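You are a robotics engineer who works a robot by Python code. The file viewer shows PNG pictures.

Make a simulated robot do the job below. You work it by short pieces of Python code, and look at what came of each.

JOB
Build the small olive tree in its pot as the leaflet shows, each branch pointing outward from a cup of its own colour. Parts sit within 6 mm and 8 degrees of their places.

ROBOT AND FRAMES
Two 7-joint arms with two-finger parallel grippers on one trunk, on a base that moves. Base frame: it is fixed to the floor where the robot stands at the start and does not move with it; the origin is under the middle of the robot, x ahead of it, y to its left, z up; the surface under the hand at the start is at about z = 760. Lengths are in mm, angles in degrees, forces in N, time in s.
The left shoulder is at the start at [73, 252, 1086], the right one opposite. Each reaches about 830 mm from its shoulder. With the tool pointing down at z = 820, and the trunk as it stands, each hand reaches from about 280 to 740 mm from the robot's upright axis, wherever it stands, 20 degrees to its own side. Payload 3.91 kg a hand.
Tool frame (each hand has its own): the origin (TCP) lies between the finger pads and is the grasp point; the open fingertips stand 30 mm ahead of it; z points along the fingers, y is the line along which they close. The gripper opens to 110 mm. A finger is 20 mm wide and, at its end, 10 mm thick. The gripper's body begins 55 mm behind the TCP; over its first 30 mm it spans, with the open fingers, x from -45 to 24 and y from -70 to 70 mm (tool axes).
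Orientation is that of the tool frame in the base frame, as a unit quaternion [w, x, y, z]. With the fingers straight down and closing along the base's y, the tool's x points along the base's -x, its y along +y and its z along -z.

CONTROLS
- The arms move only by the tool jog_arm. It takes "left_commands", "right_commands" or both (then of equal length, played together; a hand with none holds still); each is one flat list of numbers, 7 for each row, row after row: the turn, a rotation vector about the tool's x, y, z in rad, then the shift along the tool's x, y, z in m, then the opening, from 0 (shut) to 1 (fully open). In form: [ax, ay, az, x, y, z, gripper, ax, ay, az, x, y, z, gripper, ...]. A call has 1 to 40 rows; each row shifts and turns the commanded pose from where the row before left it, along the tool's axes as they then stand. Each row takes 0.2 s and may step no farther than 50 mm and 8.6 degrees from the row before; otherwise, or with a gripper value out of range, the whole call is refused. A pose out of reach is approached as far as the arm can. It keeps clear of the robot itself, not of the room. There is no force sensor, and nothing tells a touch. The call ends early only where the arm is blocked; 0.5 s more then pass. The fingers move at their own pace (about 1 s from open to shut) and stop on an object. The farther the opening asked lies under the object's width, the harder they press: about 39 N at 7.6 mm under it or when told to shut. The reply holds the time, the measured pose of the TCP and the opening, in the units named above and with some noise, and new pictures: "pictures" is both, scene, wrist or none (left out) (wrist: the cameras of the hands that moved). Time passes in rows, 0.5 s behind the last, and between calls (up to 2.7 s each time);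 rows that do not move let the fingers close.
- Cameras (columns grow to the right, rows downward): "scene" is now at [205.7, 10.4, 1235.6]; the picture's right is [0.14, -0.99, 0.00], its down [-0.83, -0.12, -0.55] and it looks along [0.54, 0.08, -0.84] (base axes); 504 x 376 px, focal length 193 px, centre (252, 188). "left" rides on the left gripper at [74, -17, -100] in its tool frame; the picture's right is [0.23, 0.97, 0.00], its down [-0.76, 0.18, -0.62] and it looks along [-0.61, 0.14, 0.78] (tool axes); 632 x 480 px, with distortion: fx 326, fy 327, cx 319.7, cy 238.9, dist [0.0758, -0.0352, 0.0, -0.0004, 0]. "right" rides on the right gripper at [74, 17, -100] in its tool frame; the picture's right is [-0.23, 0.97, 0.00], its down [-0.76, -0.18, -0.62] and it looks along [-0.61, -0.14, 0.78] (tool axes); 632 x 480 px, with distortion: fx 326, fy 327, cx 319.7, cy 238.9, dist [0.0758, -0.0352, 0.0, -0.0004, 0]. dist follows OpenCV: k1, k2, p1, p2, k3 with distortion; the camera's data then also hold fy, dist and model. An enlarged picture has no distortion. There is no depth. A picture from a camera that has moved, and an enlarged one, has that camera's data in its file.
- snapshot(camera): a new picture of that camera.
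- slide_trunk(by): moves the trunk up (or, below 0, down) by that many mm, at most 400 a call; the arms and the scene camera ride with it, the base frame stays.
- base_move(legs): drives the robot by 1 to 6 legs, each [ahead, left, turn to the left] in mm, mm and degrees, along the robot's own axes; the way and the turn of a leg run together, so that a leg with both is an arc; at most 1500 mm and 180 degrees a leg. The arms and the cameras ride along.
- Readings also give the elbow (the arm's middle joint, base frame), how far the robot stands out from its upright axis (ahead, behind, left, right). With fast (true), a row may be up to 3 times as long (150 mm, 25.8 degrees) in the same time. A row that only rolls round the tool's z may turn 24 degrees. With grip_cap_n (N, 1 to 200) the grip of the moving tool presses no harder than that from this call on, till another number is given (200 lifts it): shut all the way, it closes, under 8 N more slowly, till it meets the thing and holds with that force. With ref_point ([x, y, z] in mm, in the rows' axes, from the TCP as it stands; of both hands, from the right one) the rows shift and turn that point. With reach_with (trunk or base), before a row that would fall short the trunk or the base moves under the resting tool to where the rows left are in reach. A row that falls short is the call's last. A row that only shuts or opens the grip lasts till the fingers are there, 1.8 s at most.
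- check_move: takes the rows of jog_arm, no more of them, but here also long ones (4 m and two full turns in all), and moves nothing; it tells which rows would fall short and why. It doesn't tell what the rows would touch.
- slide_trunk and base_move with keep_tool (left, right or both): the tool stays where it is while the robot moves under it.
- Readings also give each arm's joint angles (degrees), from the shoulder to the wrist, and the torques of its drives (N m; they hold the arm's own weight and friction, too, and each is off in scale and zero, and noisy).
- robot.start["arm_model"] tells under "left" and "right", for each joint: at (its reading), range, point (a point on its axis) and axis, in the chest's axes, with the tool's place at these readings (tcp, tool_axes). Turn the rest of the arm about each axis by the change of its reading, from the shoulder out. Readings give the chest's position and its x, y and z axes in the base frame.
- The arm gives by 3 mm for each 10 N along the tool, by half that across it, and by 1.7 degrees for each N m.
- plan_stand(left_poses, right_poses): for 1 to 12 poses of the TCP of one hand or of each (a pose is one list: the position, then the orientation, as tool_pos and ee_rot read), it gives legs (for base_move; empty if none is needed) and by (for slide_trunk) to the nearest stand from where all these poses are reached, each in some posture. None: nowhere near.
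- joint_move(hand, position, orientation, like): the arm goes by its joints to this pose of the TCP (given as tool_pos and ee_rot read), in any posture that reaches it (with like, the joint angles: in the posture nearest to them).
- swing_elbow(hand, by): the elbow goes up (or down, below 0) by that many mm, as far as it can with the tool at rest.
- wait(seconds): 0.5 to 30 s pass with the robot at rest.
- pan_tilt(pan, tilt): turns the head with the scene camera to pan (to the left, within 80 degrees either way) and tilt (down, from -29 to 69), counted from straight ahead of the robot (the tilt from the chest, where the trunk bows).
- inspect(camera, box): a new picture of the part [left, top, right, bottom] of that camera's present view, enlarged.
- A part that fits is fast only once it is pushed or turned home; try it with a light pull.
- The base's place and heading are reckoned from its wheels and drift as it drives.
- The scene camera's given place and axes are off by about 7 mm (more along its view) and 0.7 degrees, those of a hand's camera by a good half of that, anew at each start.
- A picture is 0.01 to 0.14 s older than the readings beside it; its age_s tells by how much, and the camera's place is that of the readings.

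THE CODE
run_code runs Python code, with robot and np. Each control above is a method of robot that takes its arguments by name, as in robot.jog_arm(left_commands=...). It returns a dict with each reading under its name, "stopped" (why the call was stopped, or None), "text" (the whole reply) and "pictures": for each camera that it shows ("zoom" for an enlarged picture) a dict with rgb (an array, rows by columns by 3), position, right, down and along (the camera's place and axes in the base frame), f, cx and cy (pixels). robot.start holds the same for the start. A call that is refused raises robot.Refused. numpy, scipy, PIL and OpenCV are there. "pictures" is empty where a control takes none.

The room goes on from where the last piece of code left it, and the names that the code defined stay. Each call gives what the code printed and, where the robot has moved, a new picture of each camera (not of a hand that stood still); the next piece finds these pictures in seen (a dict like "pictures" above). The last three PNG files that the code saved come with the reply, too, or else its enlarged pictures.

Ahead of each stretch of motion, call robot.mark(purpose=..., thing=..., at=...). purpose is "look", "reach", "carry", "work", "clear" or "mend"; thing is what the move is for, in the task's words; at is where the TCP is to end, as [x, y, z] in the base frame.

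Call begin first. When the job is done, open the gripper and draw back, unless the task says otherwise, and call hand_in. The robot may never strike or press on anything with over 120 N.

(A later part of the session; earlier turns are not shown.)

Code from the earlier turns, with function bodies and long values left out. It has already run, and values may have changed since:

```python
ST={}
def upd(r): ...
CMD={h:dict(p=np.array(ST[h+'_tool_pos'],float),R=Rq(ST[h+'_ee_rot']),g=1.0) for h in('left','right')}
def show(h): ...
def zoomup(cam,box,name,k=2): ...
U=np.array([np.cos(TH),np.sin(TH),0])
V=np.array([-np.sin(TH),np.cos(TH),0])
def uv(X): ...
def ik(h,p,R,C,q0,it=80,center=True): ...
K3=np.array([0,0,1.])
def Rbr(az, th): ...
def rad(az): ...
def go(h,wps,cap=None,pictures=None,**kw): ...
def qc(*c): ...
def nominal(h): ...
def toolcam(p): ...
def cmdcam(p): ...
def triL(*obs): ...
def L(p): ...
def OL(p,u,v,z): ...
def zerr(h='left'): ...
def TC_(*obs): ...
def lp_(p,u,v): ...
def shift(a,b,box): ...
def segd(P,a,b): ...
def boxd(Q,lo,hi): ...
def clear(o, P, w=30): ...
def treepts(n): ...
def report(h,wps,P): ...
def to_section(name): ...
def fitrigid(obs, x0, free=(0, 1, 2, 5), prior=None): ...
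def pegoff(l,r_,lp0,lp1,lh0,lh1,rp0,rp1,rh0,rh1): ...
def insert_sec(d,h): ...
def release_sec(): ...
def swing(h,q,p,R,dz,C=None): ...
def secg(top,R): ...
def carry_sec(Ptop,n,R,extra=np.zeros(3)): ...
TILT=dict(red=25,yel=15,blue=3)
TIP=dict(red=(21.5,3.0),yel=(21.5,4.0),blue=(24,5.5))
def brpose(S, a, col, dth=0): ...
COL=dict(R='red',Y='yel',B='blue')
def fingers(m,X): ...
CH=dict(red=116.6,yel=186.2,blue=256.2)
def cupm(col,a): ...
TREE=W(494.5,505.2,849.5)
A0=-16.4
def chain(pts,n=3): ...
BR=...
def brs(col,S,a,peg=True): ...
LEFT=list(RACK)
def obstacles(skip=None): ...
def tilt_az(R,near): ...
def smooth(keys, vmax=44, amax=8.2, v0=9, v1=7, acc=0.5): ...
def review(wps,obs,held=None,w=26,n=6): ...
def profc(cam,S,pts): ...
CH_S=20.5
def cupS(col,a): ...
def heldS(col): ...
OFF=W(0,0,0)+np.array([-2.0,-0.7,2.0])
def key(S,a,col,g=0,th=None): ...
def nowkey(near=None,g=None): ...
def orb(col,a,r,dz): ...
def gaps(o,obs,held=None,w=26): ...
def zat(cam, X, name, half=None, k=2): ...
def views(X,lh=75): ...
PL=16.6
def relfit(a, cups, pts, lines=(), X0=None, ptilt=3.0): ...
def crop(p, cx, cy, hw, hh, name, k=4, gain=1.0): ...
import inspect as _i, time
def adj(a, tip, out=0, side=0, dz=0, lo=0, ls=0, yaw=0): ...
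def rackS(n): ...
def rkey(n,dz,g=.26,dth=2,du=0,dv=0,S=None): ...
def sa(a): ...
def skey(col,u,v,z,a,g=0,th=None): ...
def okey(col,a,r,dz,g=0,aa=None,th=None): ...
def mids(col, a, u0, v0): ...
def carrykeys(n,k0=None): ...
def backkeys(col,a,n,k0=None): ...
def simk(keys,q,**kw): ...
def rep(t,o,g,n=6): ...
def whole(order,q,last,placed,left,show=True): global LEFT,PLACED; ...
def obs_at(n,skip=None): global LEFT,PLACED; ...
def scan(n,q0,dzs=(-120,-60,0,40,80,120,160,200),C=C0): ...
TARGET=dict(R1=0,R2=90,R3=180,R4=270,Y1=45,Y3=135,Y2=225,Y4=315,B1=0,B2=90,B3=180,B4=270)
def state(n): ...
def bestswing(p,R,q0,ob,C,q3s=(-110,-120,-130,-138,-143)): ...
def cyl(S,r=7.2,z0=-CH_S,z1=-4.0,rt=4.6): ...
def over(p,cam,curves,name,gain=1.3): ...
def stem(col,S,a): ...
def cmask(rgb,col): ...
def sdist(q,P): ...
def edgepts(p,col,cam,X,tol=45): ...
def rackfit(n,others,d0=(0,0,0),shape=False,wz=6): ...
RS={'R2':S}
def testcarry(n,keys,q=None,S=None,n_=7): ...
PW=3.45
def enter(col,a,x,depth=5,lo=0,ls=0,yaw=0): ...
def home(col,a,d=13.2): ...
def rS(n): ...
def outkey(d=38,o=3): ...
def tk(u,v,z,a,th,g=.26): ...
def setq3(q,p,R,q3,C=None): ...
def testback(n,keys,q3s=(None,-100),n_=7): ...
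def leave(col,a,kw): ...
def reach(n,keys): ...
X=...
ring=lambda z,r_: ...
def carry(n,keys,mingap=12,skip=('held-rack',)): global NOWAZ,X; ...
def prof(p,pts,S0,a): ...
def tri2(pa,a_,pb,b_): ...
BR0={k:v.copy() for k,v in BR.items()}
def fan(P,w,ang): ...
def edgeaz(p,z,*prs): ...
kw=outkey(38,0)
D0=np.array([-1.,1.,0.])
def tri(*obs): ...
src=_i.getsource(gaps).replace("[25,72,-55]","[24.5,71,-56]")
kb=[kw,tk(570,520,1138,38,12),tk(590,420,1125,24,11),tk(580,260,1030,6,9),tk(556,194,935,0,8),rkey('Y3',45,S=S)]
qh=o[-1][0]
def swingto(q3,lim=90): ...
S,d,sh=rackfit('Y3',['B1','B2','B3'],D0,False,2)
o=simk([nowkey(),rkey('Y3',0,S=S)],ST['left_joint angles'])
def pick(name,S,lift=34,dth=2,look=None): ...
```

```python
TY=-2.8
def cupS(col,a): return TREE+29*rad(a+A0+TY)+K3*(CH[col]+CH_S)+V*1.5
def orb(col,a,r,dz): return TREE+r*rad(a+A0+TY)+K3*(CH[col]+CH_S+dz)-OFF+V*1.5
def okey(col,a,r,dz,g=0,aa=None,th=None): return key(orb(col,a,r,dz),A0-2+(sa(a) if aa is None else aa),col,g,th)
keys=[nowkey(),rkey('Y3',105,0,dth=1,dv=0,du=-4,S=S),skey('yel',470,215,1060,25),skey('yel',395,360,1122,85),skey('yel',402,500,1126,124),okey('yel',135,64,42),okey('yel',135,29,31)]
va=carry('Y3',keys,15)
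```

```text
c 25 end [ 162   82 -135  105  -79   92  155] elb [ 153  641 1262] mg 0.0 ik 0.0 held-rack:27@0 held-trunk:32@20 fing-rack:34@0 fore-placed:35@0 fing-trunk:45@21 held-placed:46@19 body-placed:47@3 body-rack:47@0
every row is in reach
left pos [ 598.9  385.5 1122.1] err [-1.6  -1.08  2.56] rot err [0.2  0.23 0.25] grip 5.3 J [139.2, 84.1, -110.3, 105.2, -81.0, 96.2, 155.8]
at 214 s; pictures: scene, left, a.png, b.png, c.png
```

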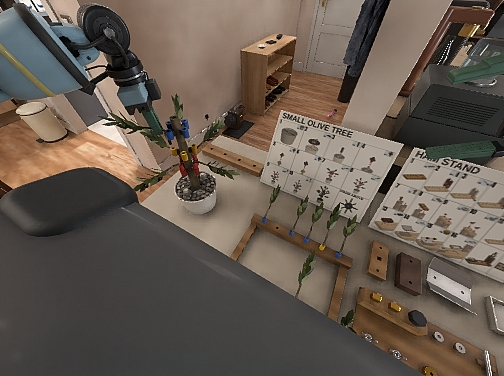

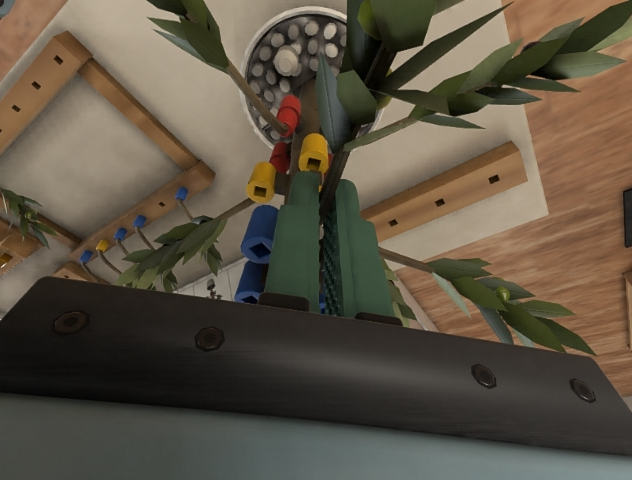

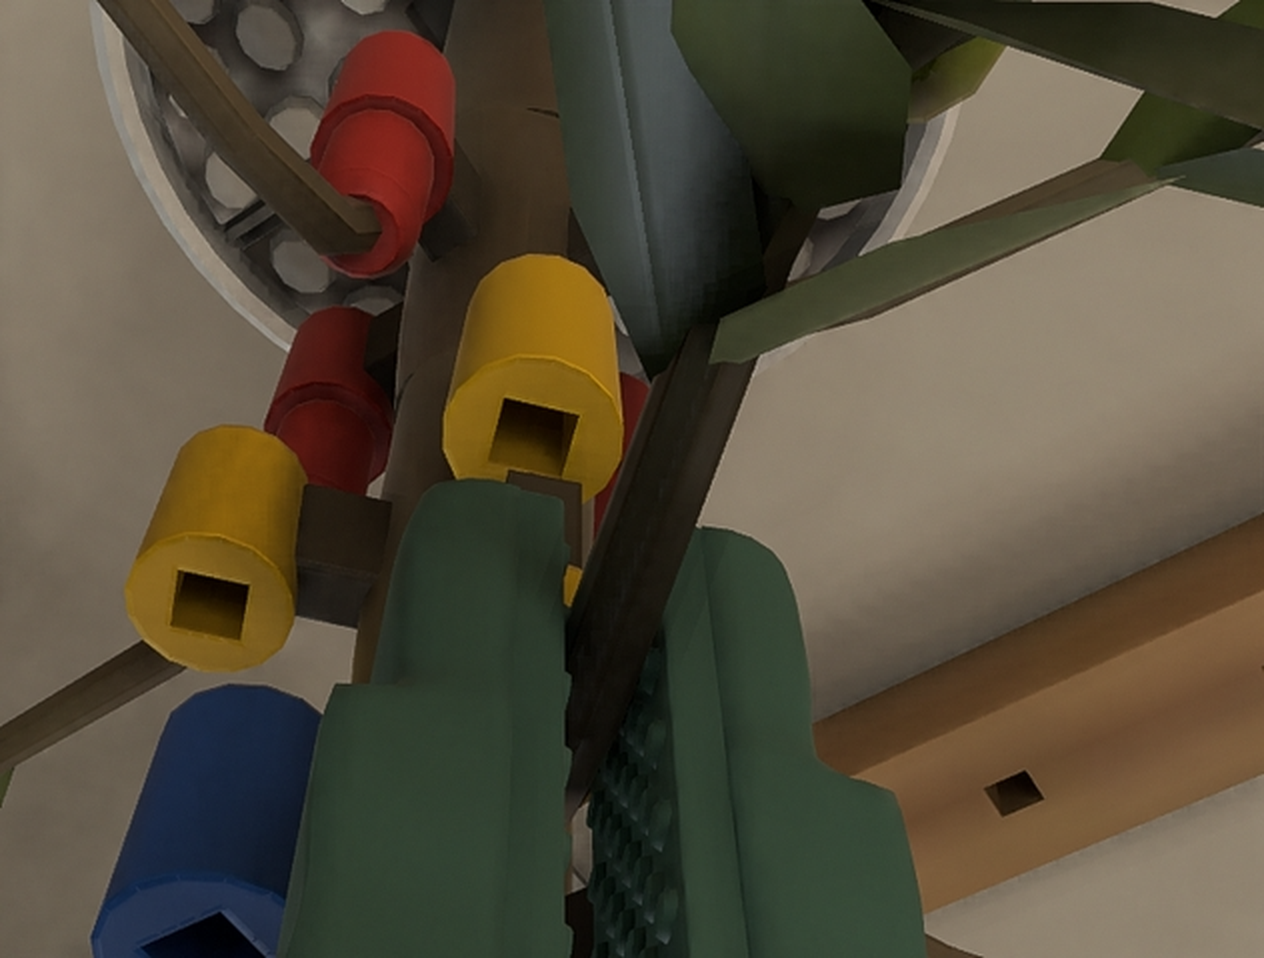

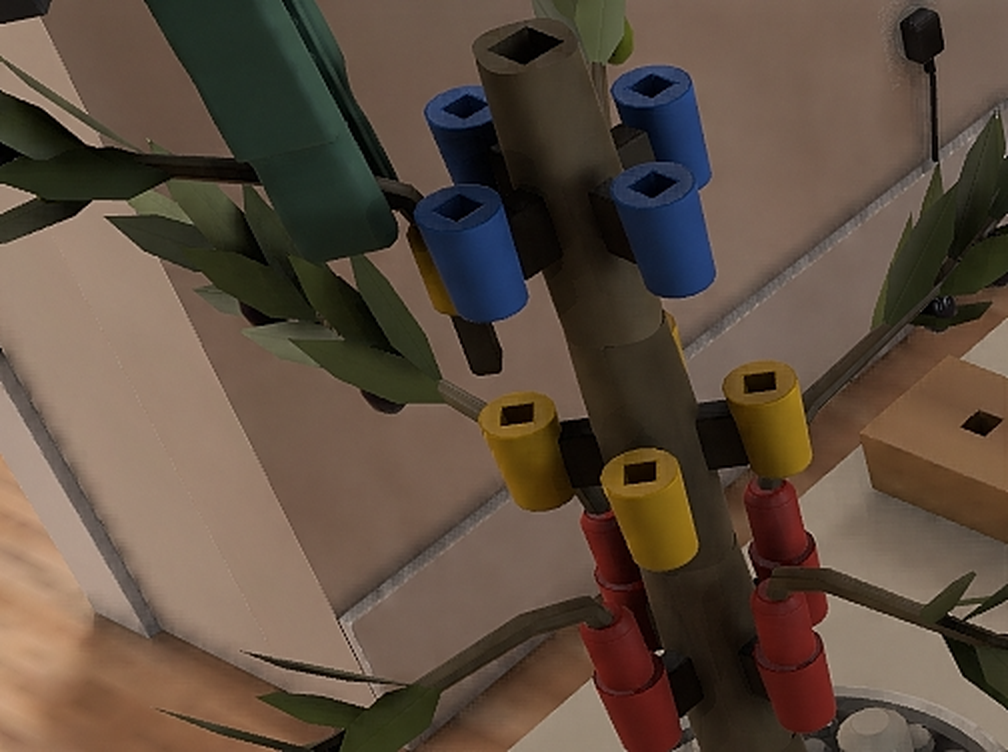

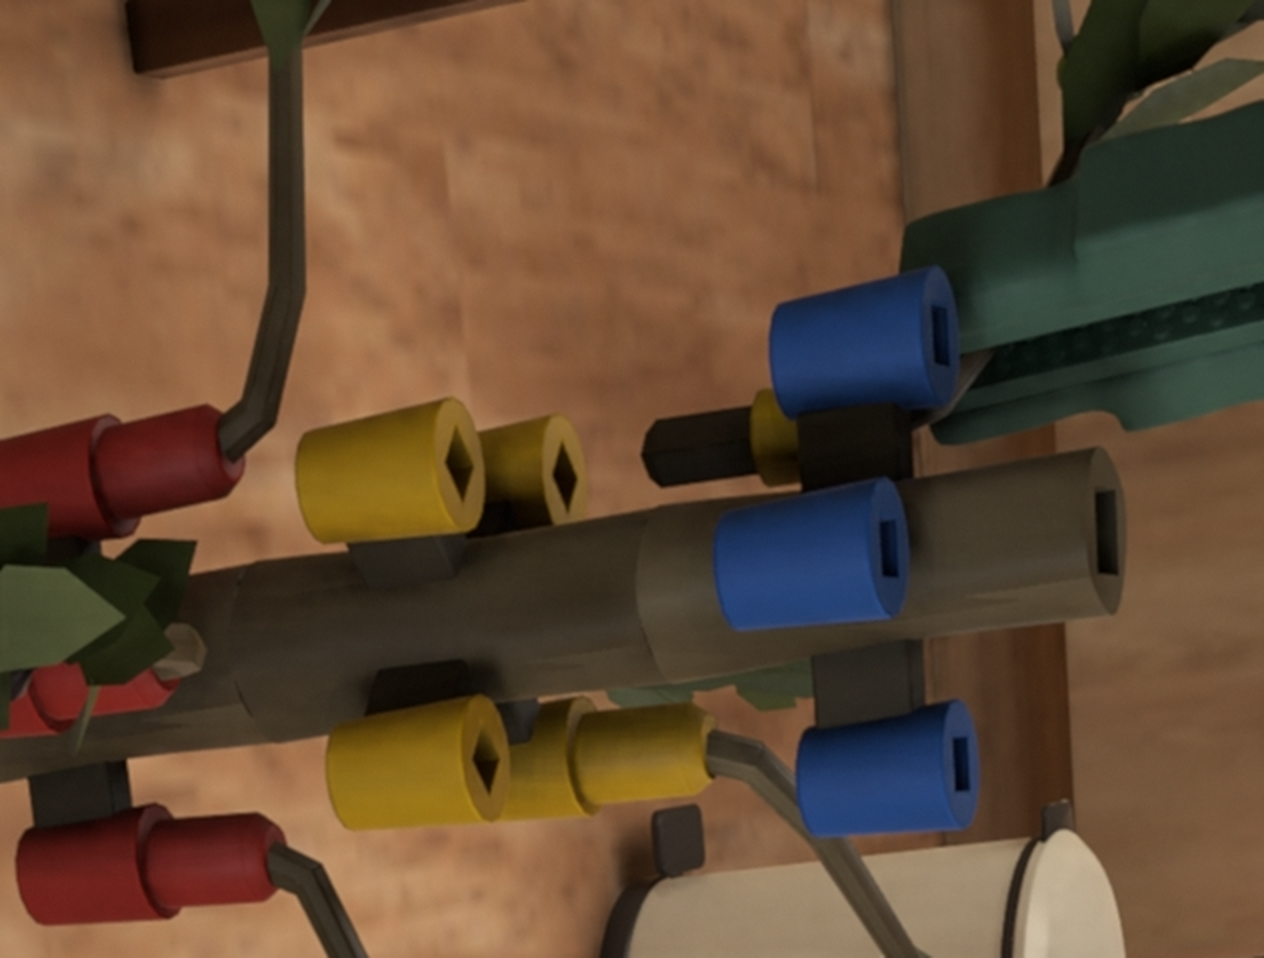

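```python
crop(va[0],550,450,80,80,'a.png',6,2.2);crop(va[1],500,380,70,70,'b.png',7,2.4);crop(va[2],660,460,120,70,'c.png',5,2.0)
```

```text
at 214 s; pictures: a.png, b.png, c.png
```

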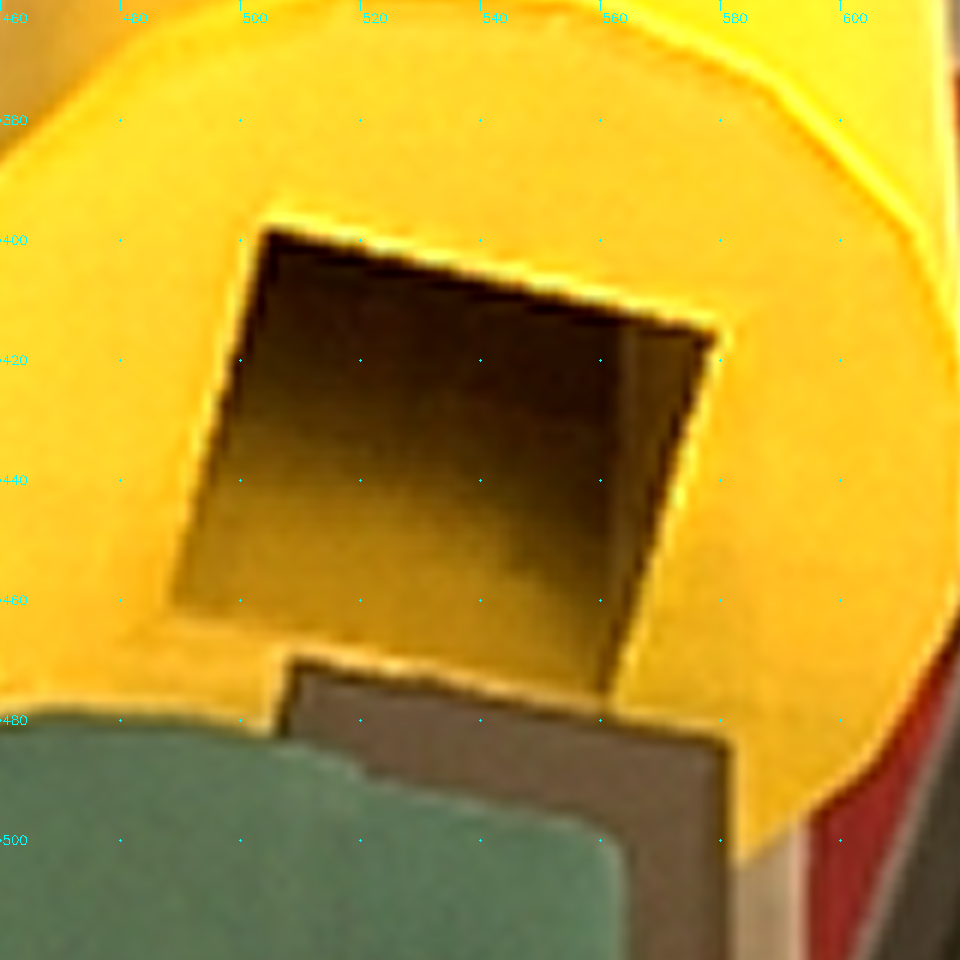

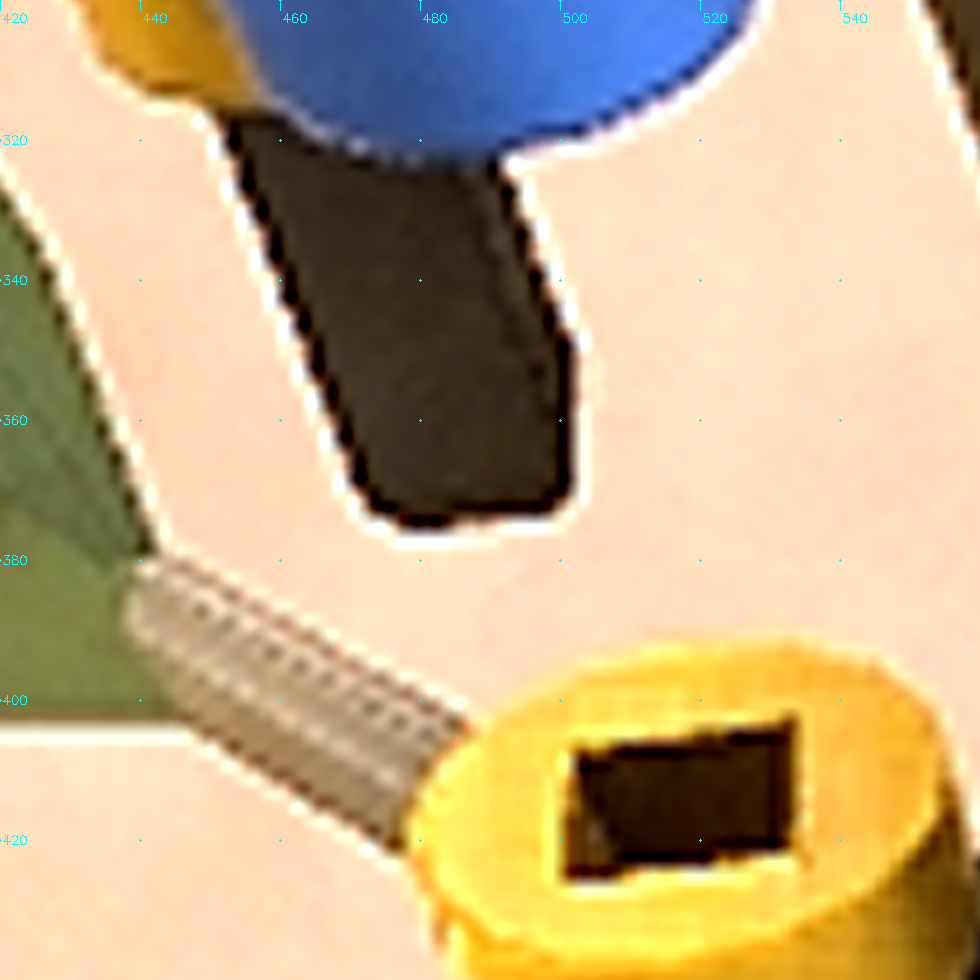

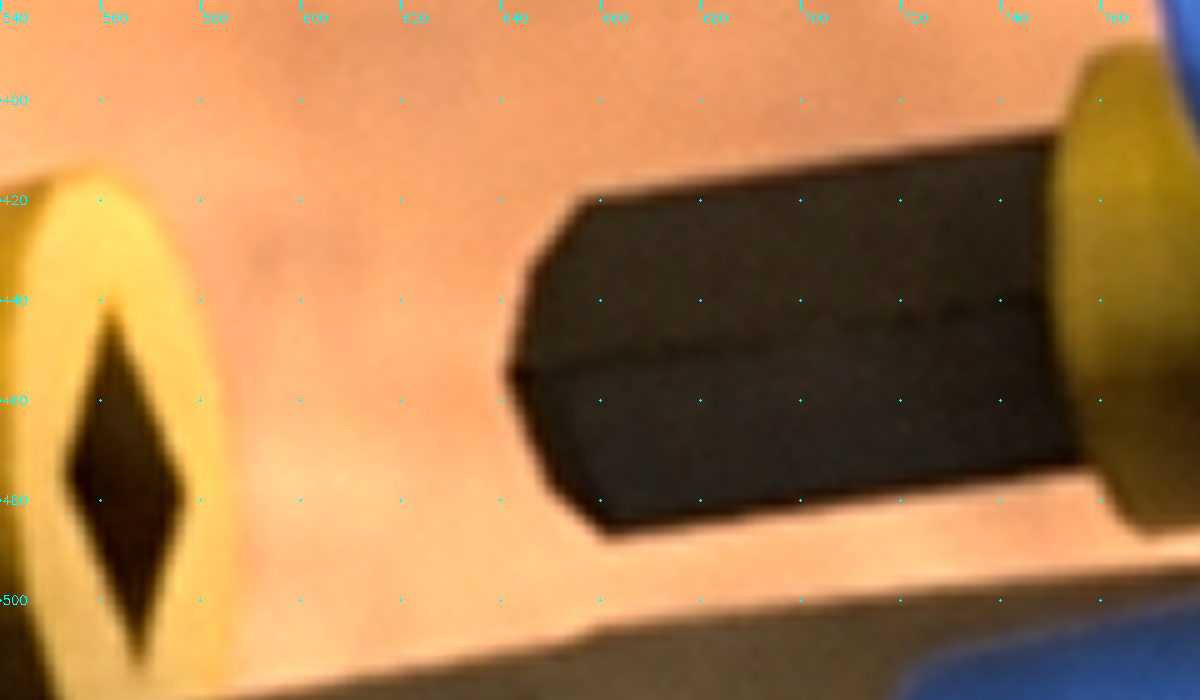

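```python
x,H=relfit(A0+133,[(va[0],*qc((503.5,397.5),(580,416),(561,478),(488,462))),(va[1],*qc((502,407),(533.5,402.5),(533,421),(500.5,426))),(va[2],*qc((562,440.5),(577,479),(568,514),(552.5,475)))],
 [(va[0],(PW,PW,-PL),508,469),(va[0],(PW,-PW,-PL),582,483.5),(va[1],(PW,PW,-PL),470.5,371),(va[1],(-PW,PW,-PL),501.5,369),(va[1],(-PW,-PW,-PL),501.5,350),(va[2],(PW,PW,-PL),657,419),(va[2],(-PW,-PW,-PL),661.5,487.5)],
 [(va[1],474.5,330),(va[2],745,441.2)],X0=X)
edgeaz(va[0],H[2],((580,416),(503.5,397.5)),((488,462),(503.5,397.5)));edgeaz(va[0],H[2]+x[2],((582,483.5),(508,469)))
if abs(x[0])<4 and abs(x[1])<4 and 12<x[2]<19: vb=enter('yel',135,x,lo=-np.clip(x[3],-1.5,1.5)*.6,ls=-np.clip(x[4],-1.5,1.5)*.5,yaw=-.5)
```

```text
cup [ 474.83  528.52 1035.63] | peg out 2.50 side -0.49 up 15.64 | lean out -0.4 side 1.1 yaw 0.4 sd [0.12 0.12 0.12 1.39 1.3  1.13] res [ 0.8  0.1  0.4  0.2  0.7  1.  -0.  -0.7  0.4  1.1  0.4 -0.6  0.5 -0.2  0.5 -0.2]
len 7.8 az 221.8 | len 7.5 az 133.1 | 
len 7.0 az 224.3 | 
left pos [ 598.8  383.1 1101.2] err [-1.95 -1.06  2.39] rot err [0.16 0.35 0.2 ] grip 5.3 J [137.0, 84.8, -111.0, 106.5, -82.5, 93.0, 155.6]
zerr 2.386222364960531
at 215 s; pictures: scene, left, a.png, b.png, c.png
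```

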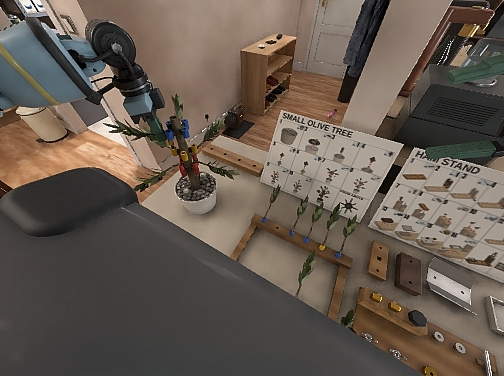

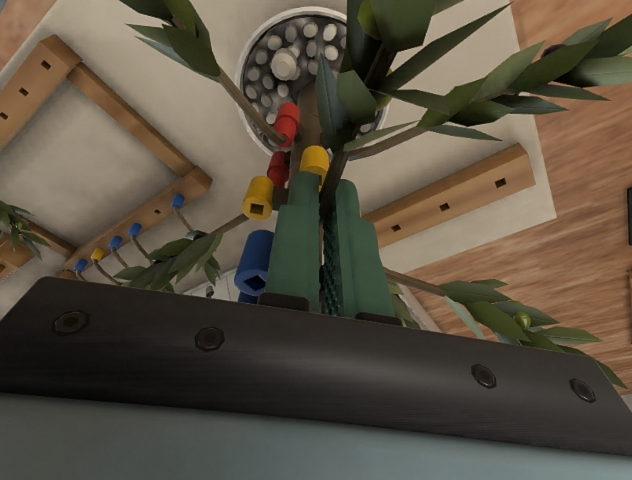

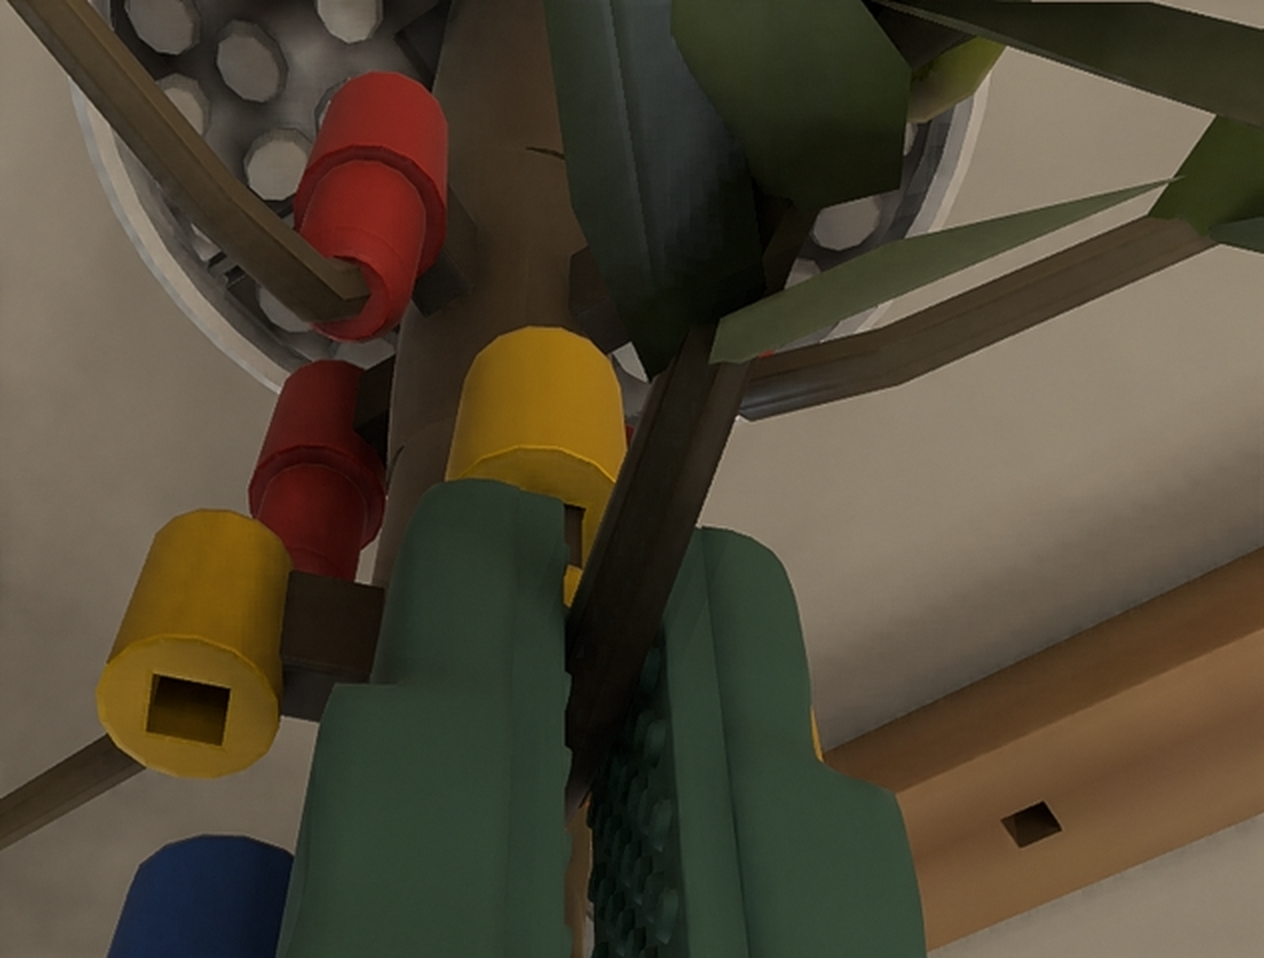

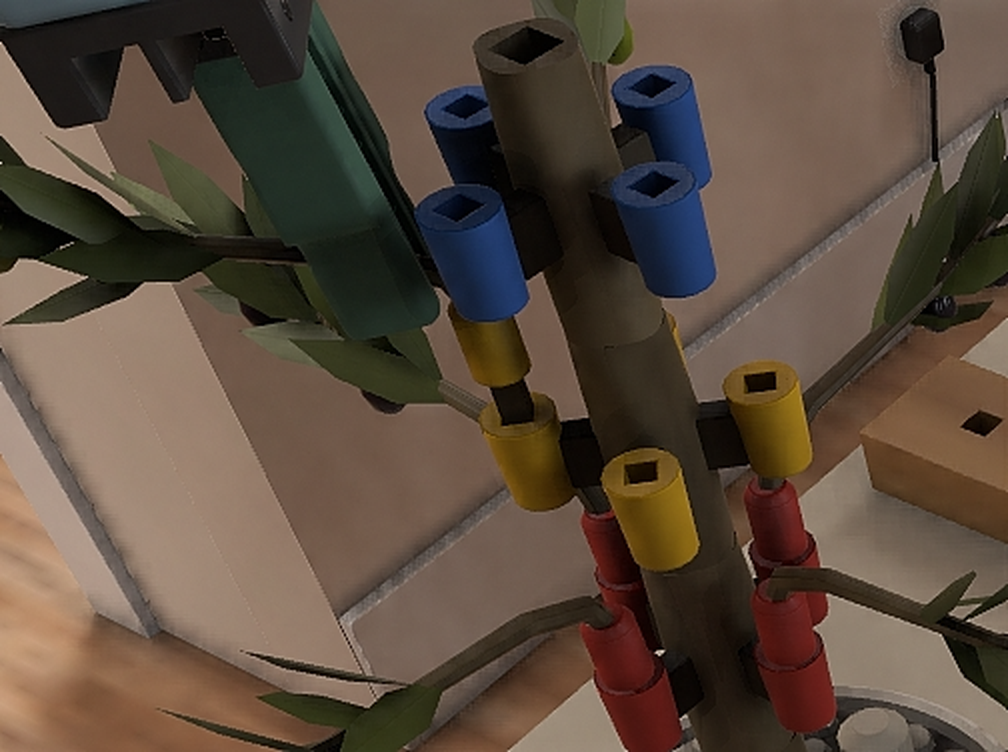

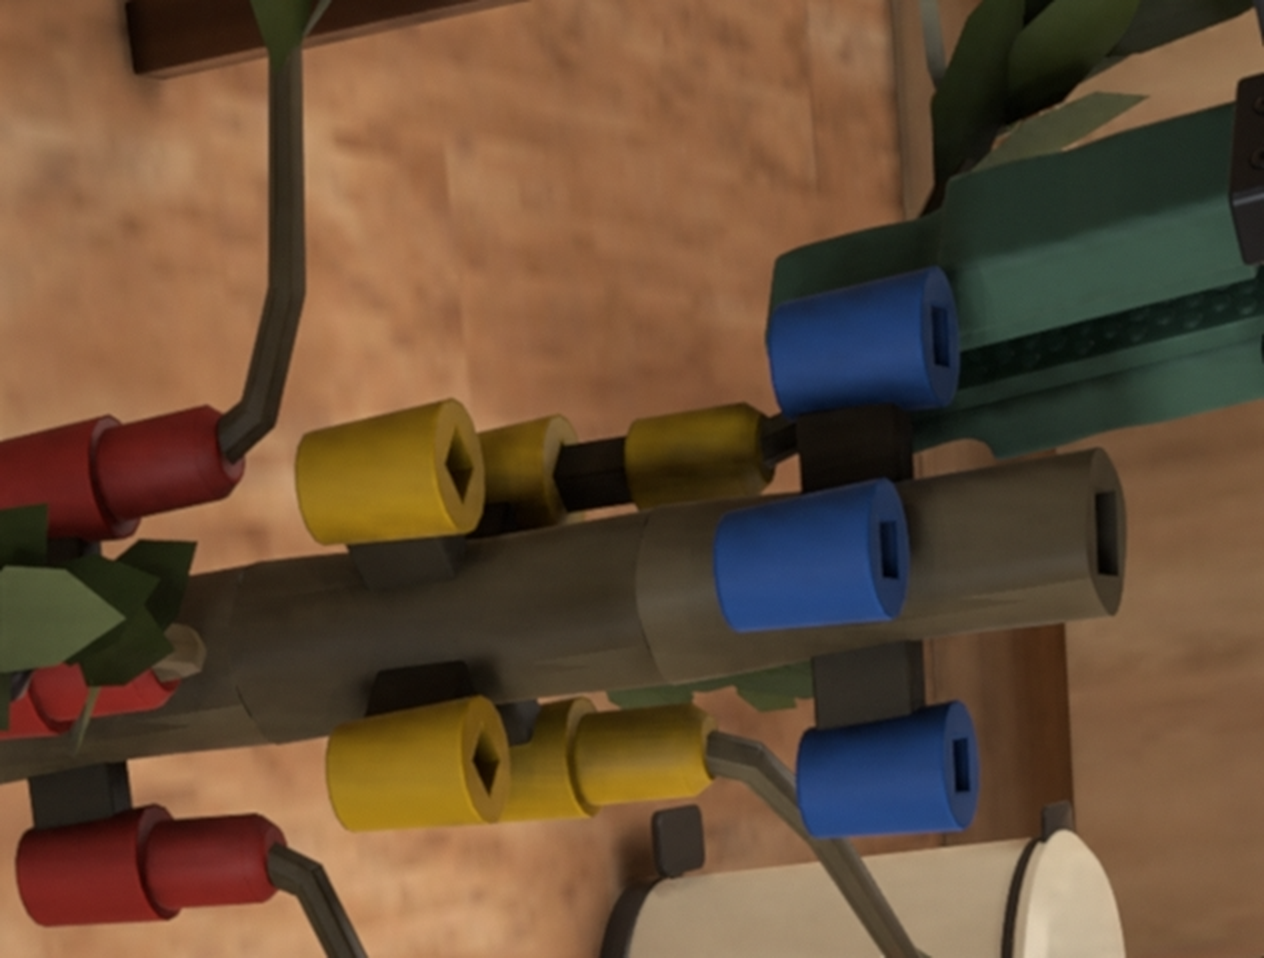

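```python
vc=home('yel',135,13.3)
kw=outkey(38,0);print(uv(kw[0]),kw[1:])
D0=np.array([-2.3,2.5,.5]);S=rS('Y2')
kb=[kw,tk(432,522,1140,128,7),tk(385,440,1130,108,7),tk(350,290,1065,62,7),tk(352,110,945,12,8),rkey('Y2',45,S=S)]
testback('Y2',kb,(None,-100),7)
```

```text
left pos [ 598.9  383.3 1088.3] err [-1.85 -0.86  2.79] rot err [0.04 0.15 0.05] grip 5.3 J [135.4, 85.2, -111.6, 107.0, -83.4, 91.0, 155.5]
zerr 2.386222364960531 2.7862223649603948
[ 459.13  545.77 1123.29] (116.10088856319146, np.float64(6.191665224569212), 0.24)
back 20 end [ 106    8 -116  112  -92   64  104] elb [ 429  330 1204] mg 2.2 ik 0.0 fing-trunk:12@1 body-sprig:15@19 fing-placed:24@0 fing-rack:28@19 fing-sprig:45@19 body-placed:59@0 body-trunk:62@2
  grip 1 end [ 101    6 -120  107  -97   61  103] elb [ 427  322 1175] mg 27.3 ik 0.0 body-sprig:6@3 fing-sprig:46@1 elbow-placed:56@3 upper-placed:69@3 fore-placed:70@3 wrist-sprig:73@3 fore-sprig:88@3
back 20 end [ 100   10 -111  112  -96   70  103] elb [ 426  342 1176] mg 2.2 ik 0.0 fing-trunk:12@1 body-sprig:15@19 fing-placed:24@0 fing-rack:28@19 fing-sprig:45@19 elbow-placed:54@19 body-placed:59@0
  grip 1 end [  96    9 -115  107 -100   67  102] elb [ 421  336 1149] mg 32.0 ik 0.0 body-sprig:6@3 elbow-placed:34@3 fing-sprig:46@1 fore-placed:47@3 upper-placed:47@3 wrist-sprig:73@3 elbow-trunk:78@2
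at 216 s; pictures: scene, left, a.png, b.png, c.png
```

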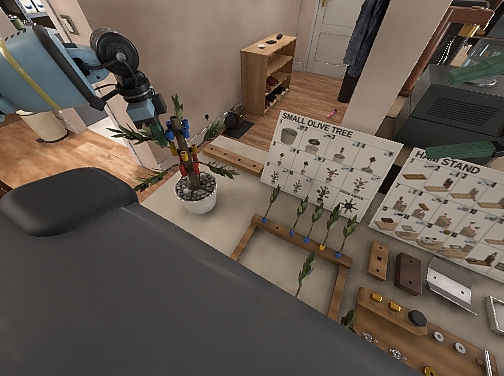

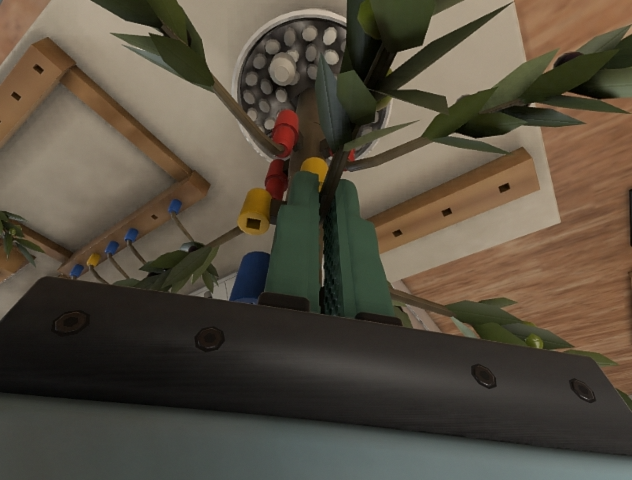

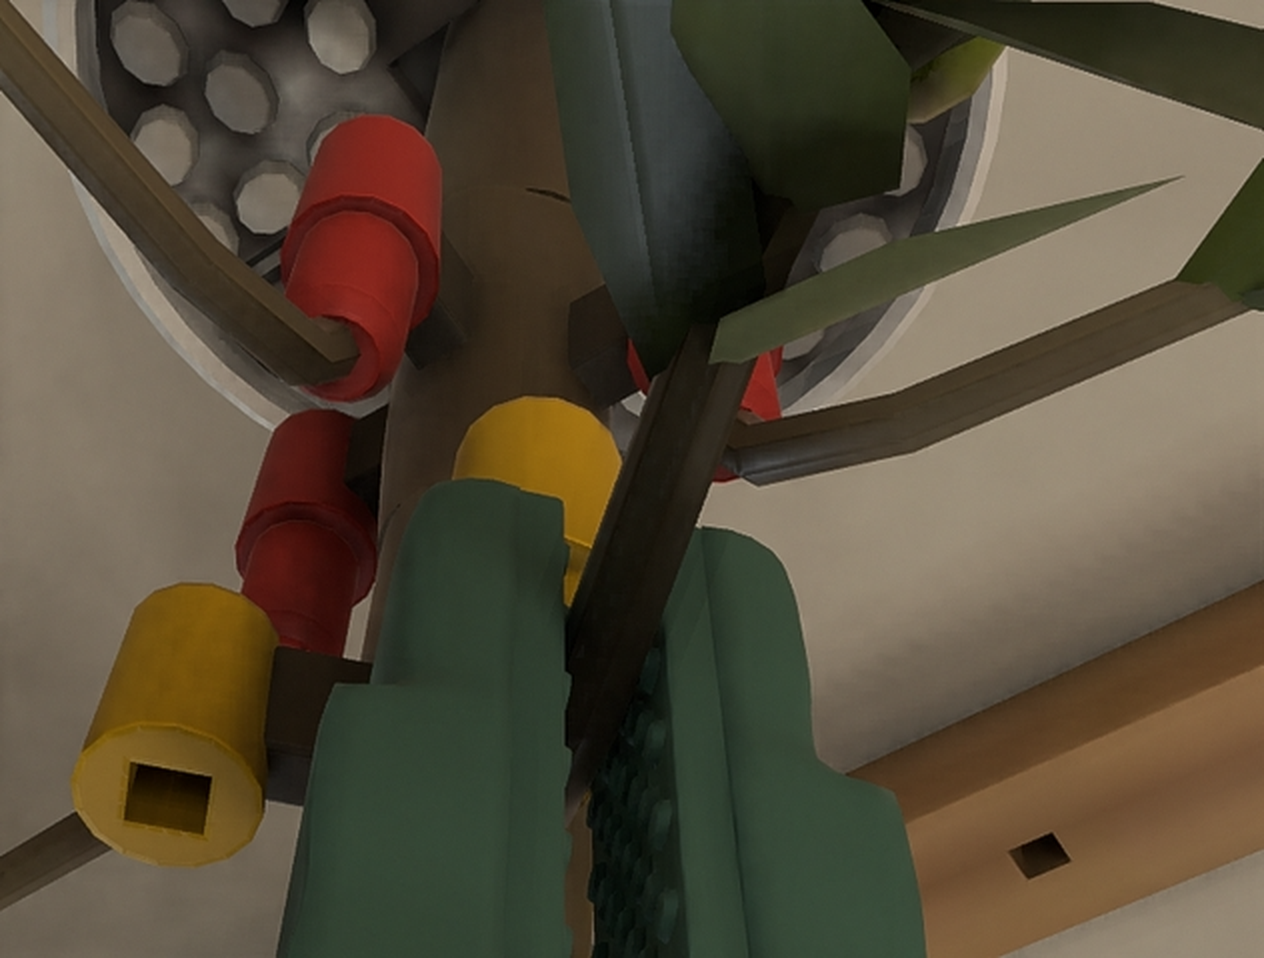

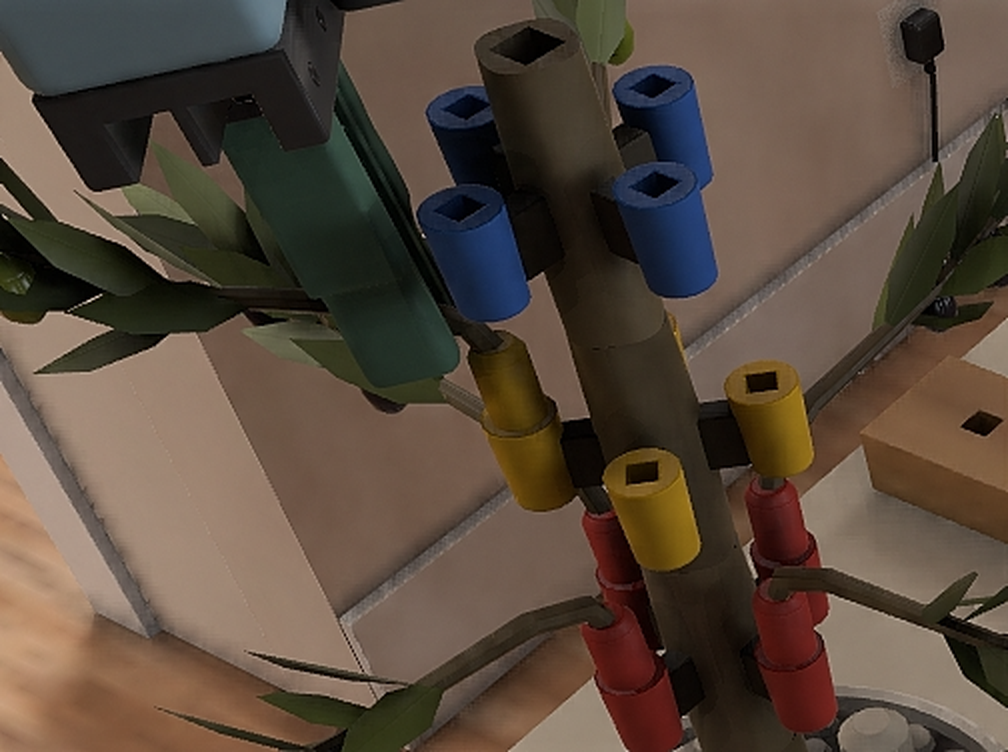

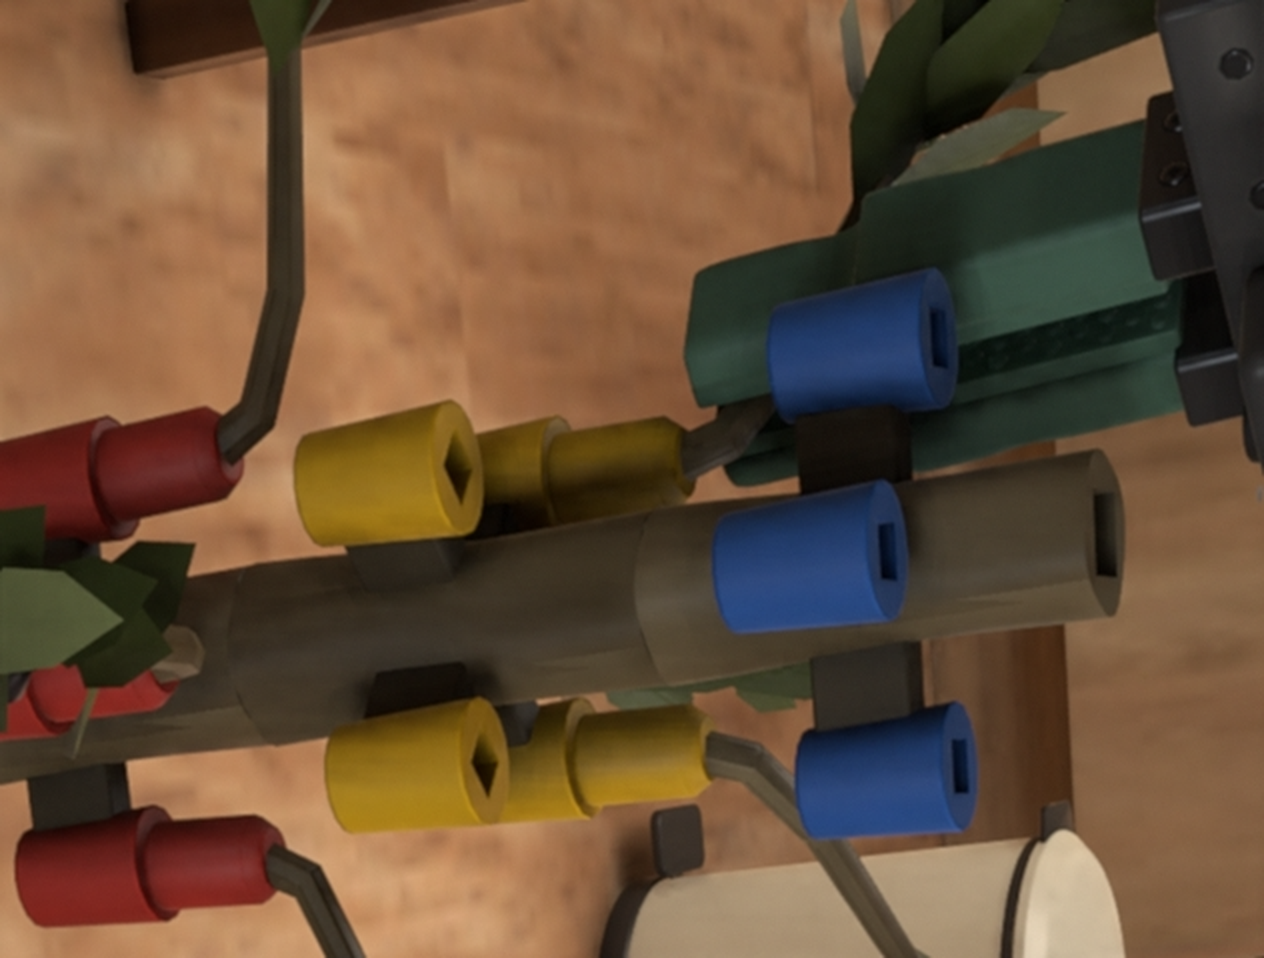

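```python
TILT['yel']=18;TIP['yel']=(21,4.5)
kw=outkey(38,3)
kb=[kw,tk(428,524,1142,128,8),tk(395,440,1130,106,11),tk(385,290,1075,58,16),tk(372,112,950,10,20),rkey('Y2',45,S=S,du=5)]
testback('Y2',kb,(None,-100),7)
keys=[rkey('Y2',34,0,S=S),rkey('Y2',85,0,dth=1,dv=12,du=6,S=S),skey('yel',395,200,1020,-50),skey('yel',420,370,1105,-115),okey('yel',225,66,38),okey('yel',225,29,31)]
testcarry('Y2',keys,[100,8,-116,100,-80,64,90])
```

```text
back 21 end [ 103    9 -115  102  -77   66   87] elb [ 428  336 1191] mg 12.5 ik 0.0 fing-trunk:16@0 fing-placed:20@0 fing-rack:21@20 body-sprig:25@20 cam-placed:36@13 body-rack:43@20 fing-sprig:49@20
  grip 1 end [  99    7 -118   97  -80   63   85] elb [ 424  328 1163] mg 29.5 ik 0.0 body-sprig:17@3 elbow-placed:45@3 fing-sprig:50@0 fore-placed:54@3 upper-placed:58@3 cam-rack:77@3 elbow-trunk:88@2
back 21 end [  98   11 -109  102  -81   71   88] elb [ 424  346 1166] mg 12.5 ik 0.0 fing-trunk:16@0 fing-placed:20@0 fing-rack:21@20 body-sprig:25@20 cam-placed:36@13 body-rack:43@20 elbow-placed:46@20
  grip 1 end [  94   10 -112   97  -85   68   86] elb [ 419  339 1140] mg 32.6 ik 0.0 body-sprig:17@3 elbow-placed:28@3 fore-placed:35@3 upper-placed:41@3 fing-sprig:50@0 elbow-trunk:73@1 cam-rack:77@3
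carry 24 end [127  79 -98 126 -97  98 -91] elb [ 187  634 1251] mg 8.2 ik 0.0 body-sprig:24@0 held-trunk:34@20 fing-trunk:50@20 held-placed:60@18 fing-sprig:60@0 elbow-placed:65@0 fore-placed:77@0
 last 3 end [127  79 -98 126 -97  98 -91] elb [ 187  634 1251] mg 13.8 ik 0.0 held-trunk:3@2 fing-trunk:8@2 held-placed:28@2 fing-placed:49@2
 seat 3 end [ 124   80 -100  127 -101   94  -89] elb [ 184  636 1243] mg 16.5 ik 0.0 fing-trunk:8@0 fing-placed:34@2 body-trunk:42@2 body-placed:62@2 fore-placed:98@2
at 216 s; pictures: none, as the robot has not moved
```

```python
leave('yel',135,kw);reach('Y2',kb);NOWAZ=A0
S,d,sh=rackfit('Y2',[],D0,False,12);print(uv(S))
zh=zat('left',S+OFF+U*8,'b.png',110)
```

```text
left pos [ 593.8  389.5 1124.2] err [-3.51 -0.88  0.91] rot err [0.26 0.09 0.08] grip 26.4 J [137.7, 85.0, -107.6, 105.6, -81.1, 97.3, 155.1]
left pos [364.4 -54.  884.7] err [0.18 0.02 0.24] rot err [0.14 0.33 0.4 ] grip 29.1 J [102.1, 9.6, -113.2, 101.8, -77.3, 67.0, 87.7]
elbow [ 426.36  337.82 1185.3 ] chest [89.3, 37.9, 1226.0]
Y2 offset [-3.75  1.45  0.51] shape [  7.  -20.5  -3.8   4.9] others [] inliers 0.55
[326.25  53.45 807.51]
at 222 s; pictures: scene, left, a.png, b.png
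```

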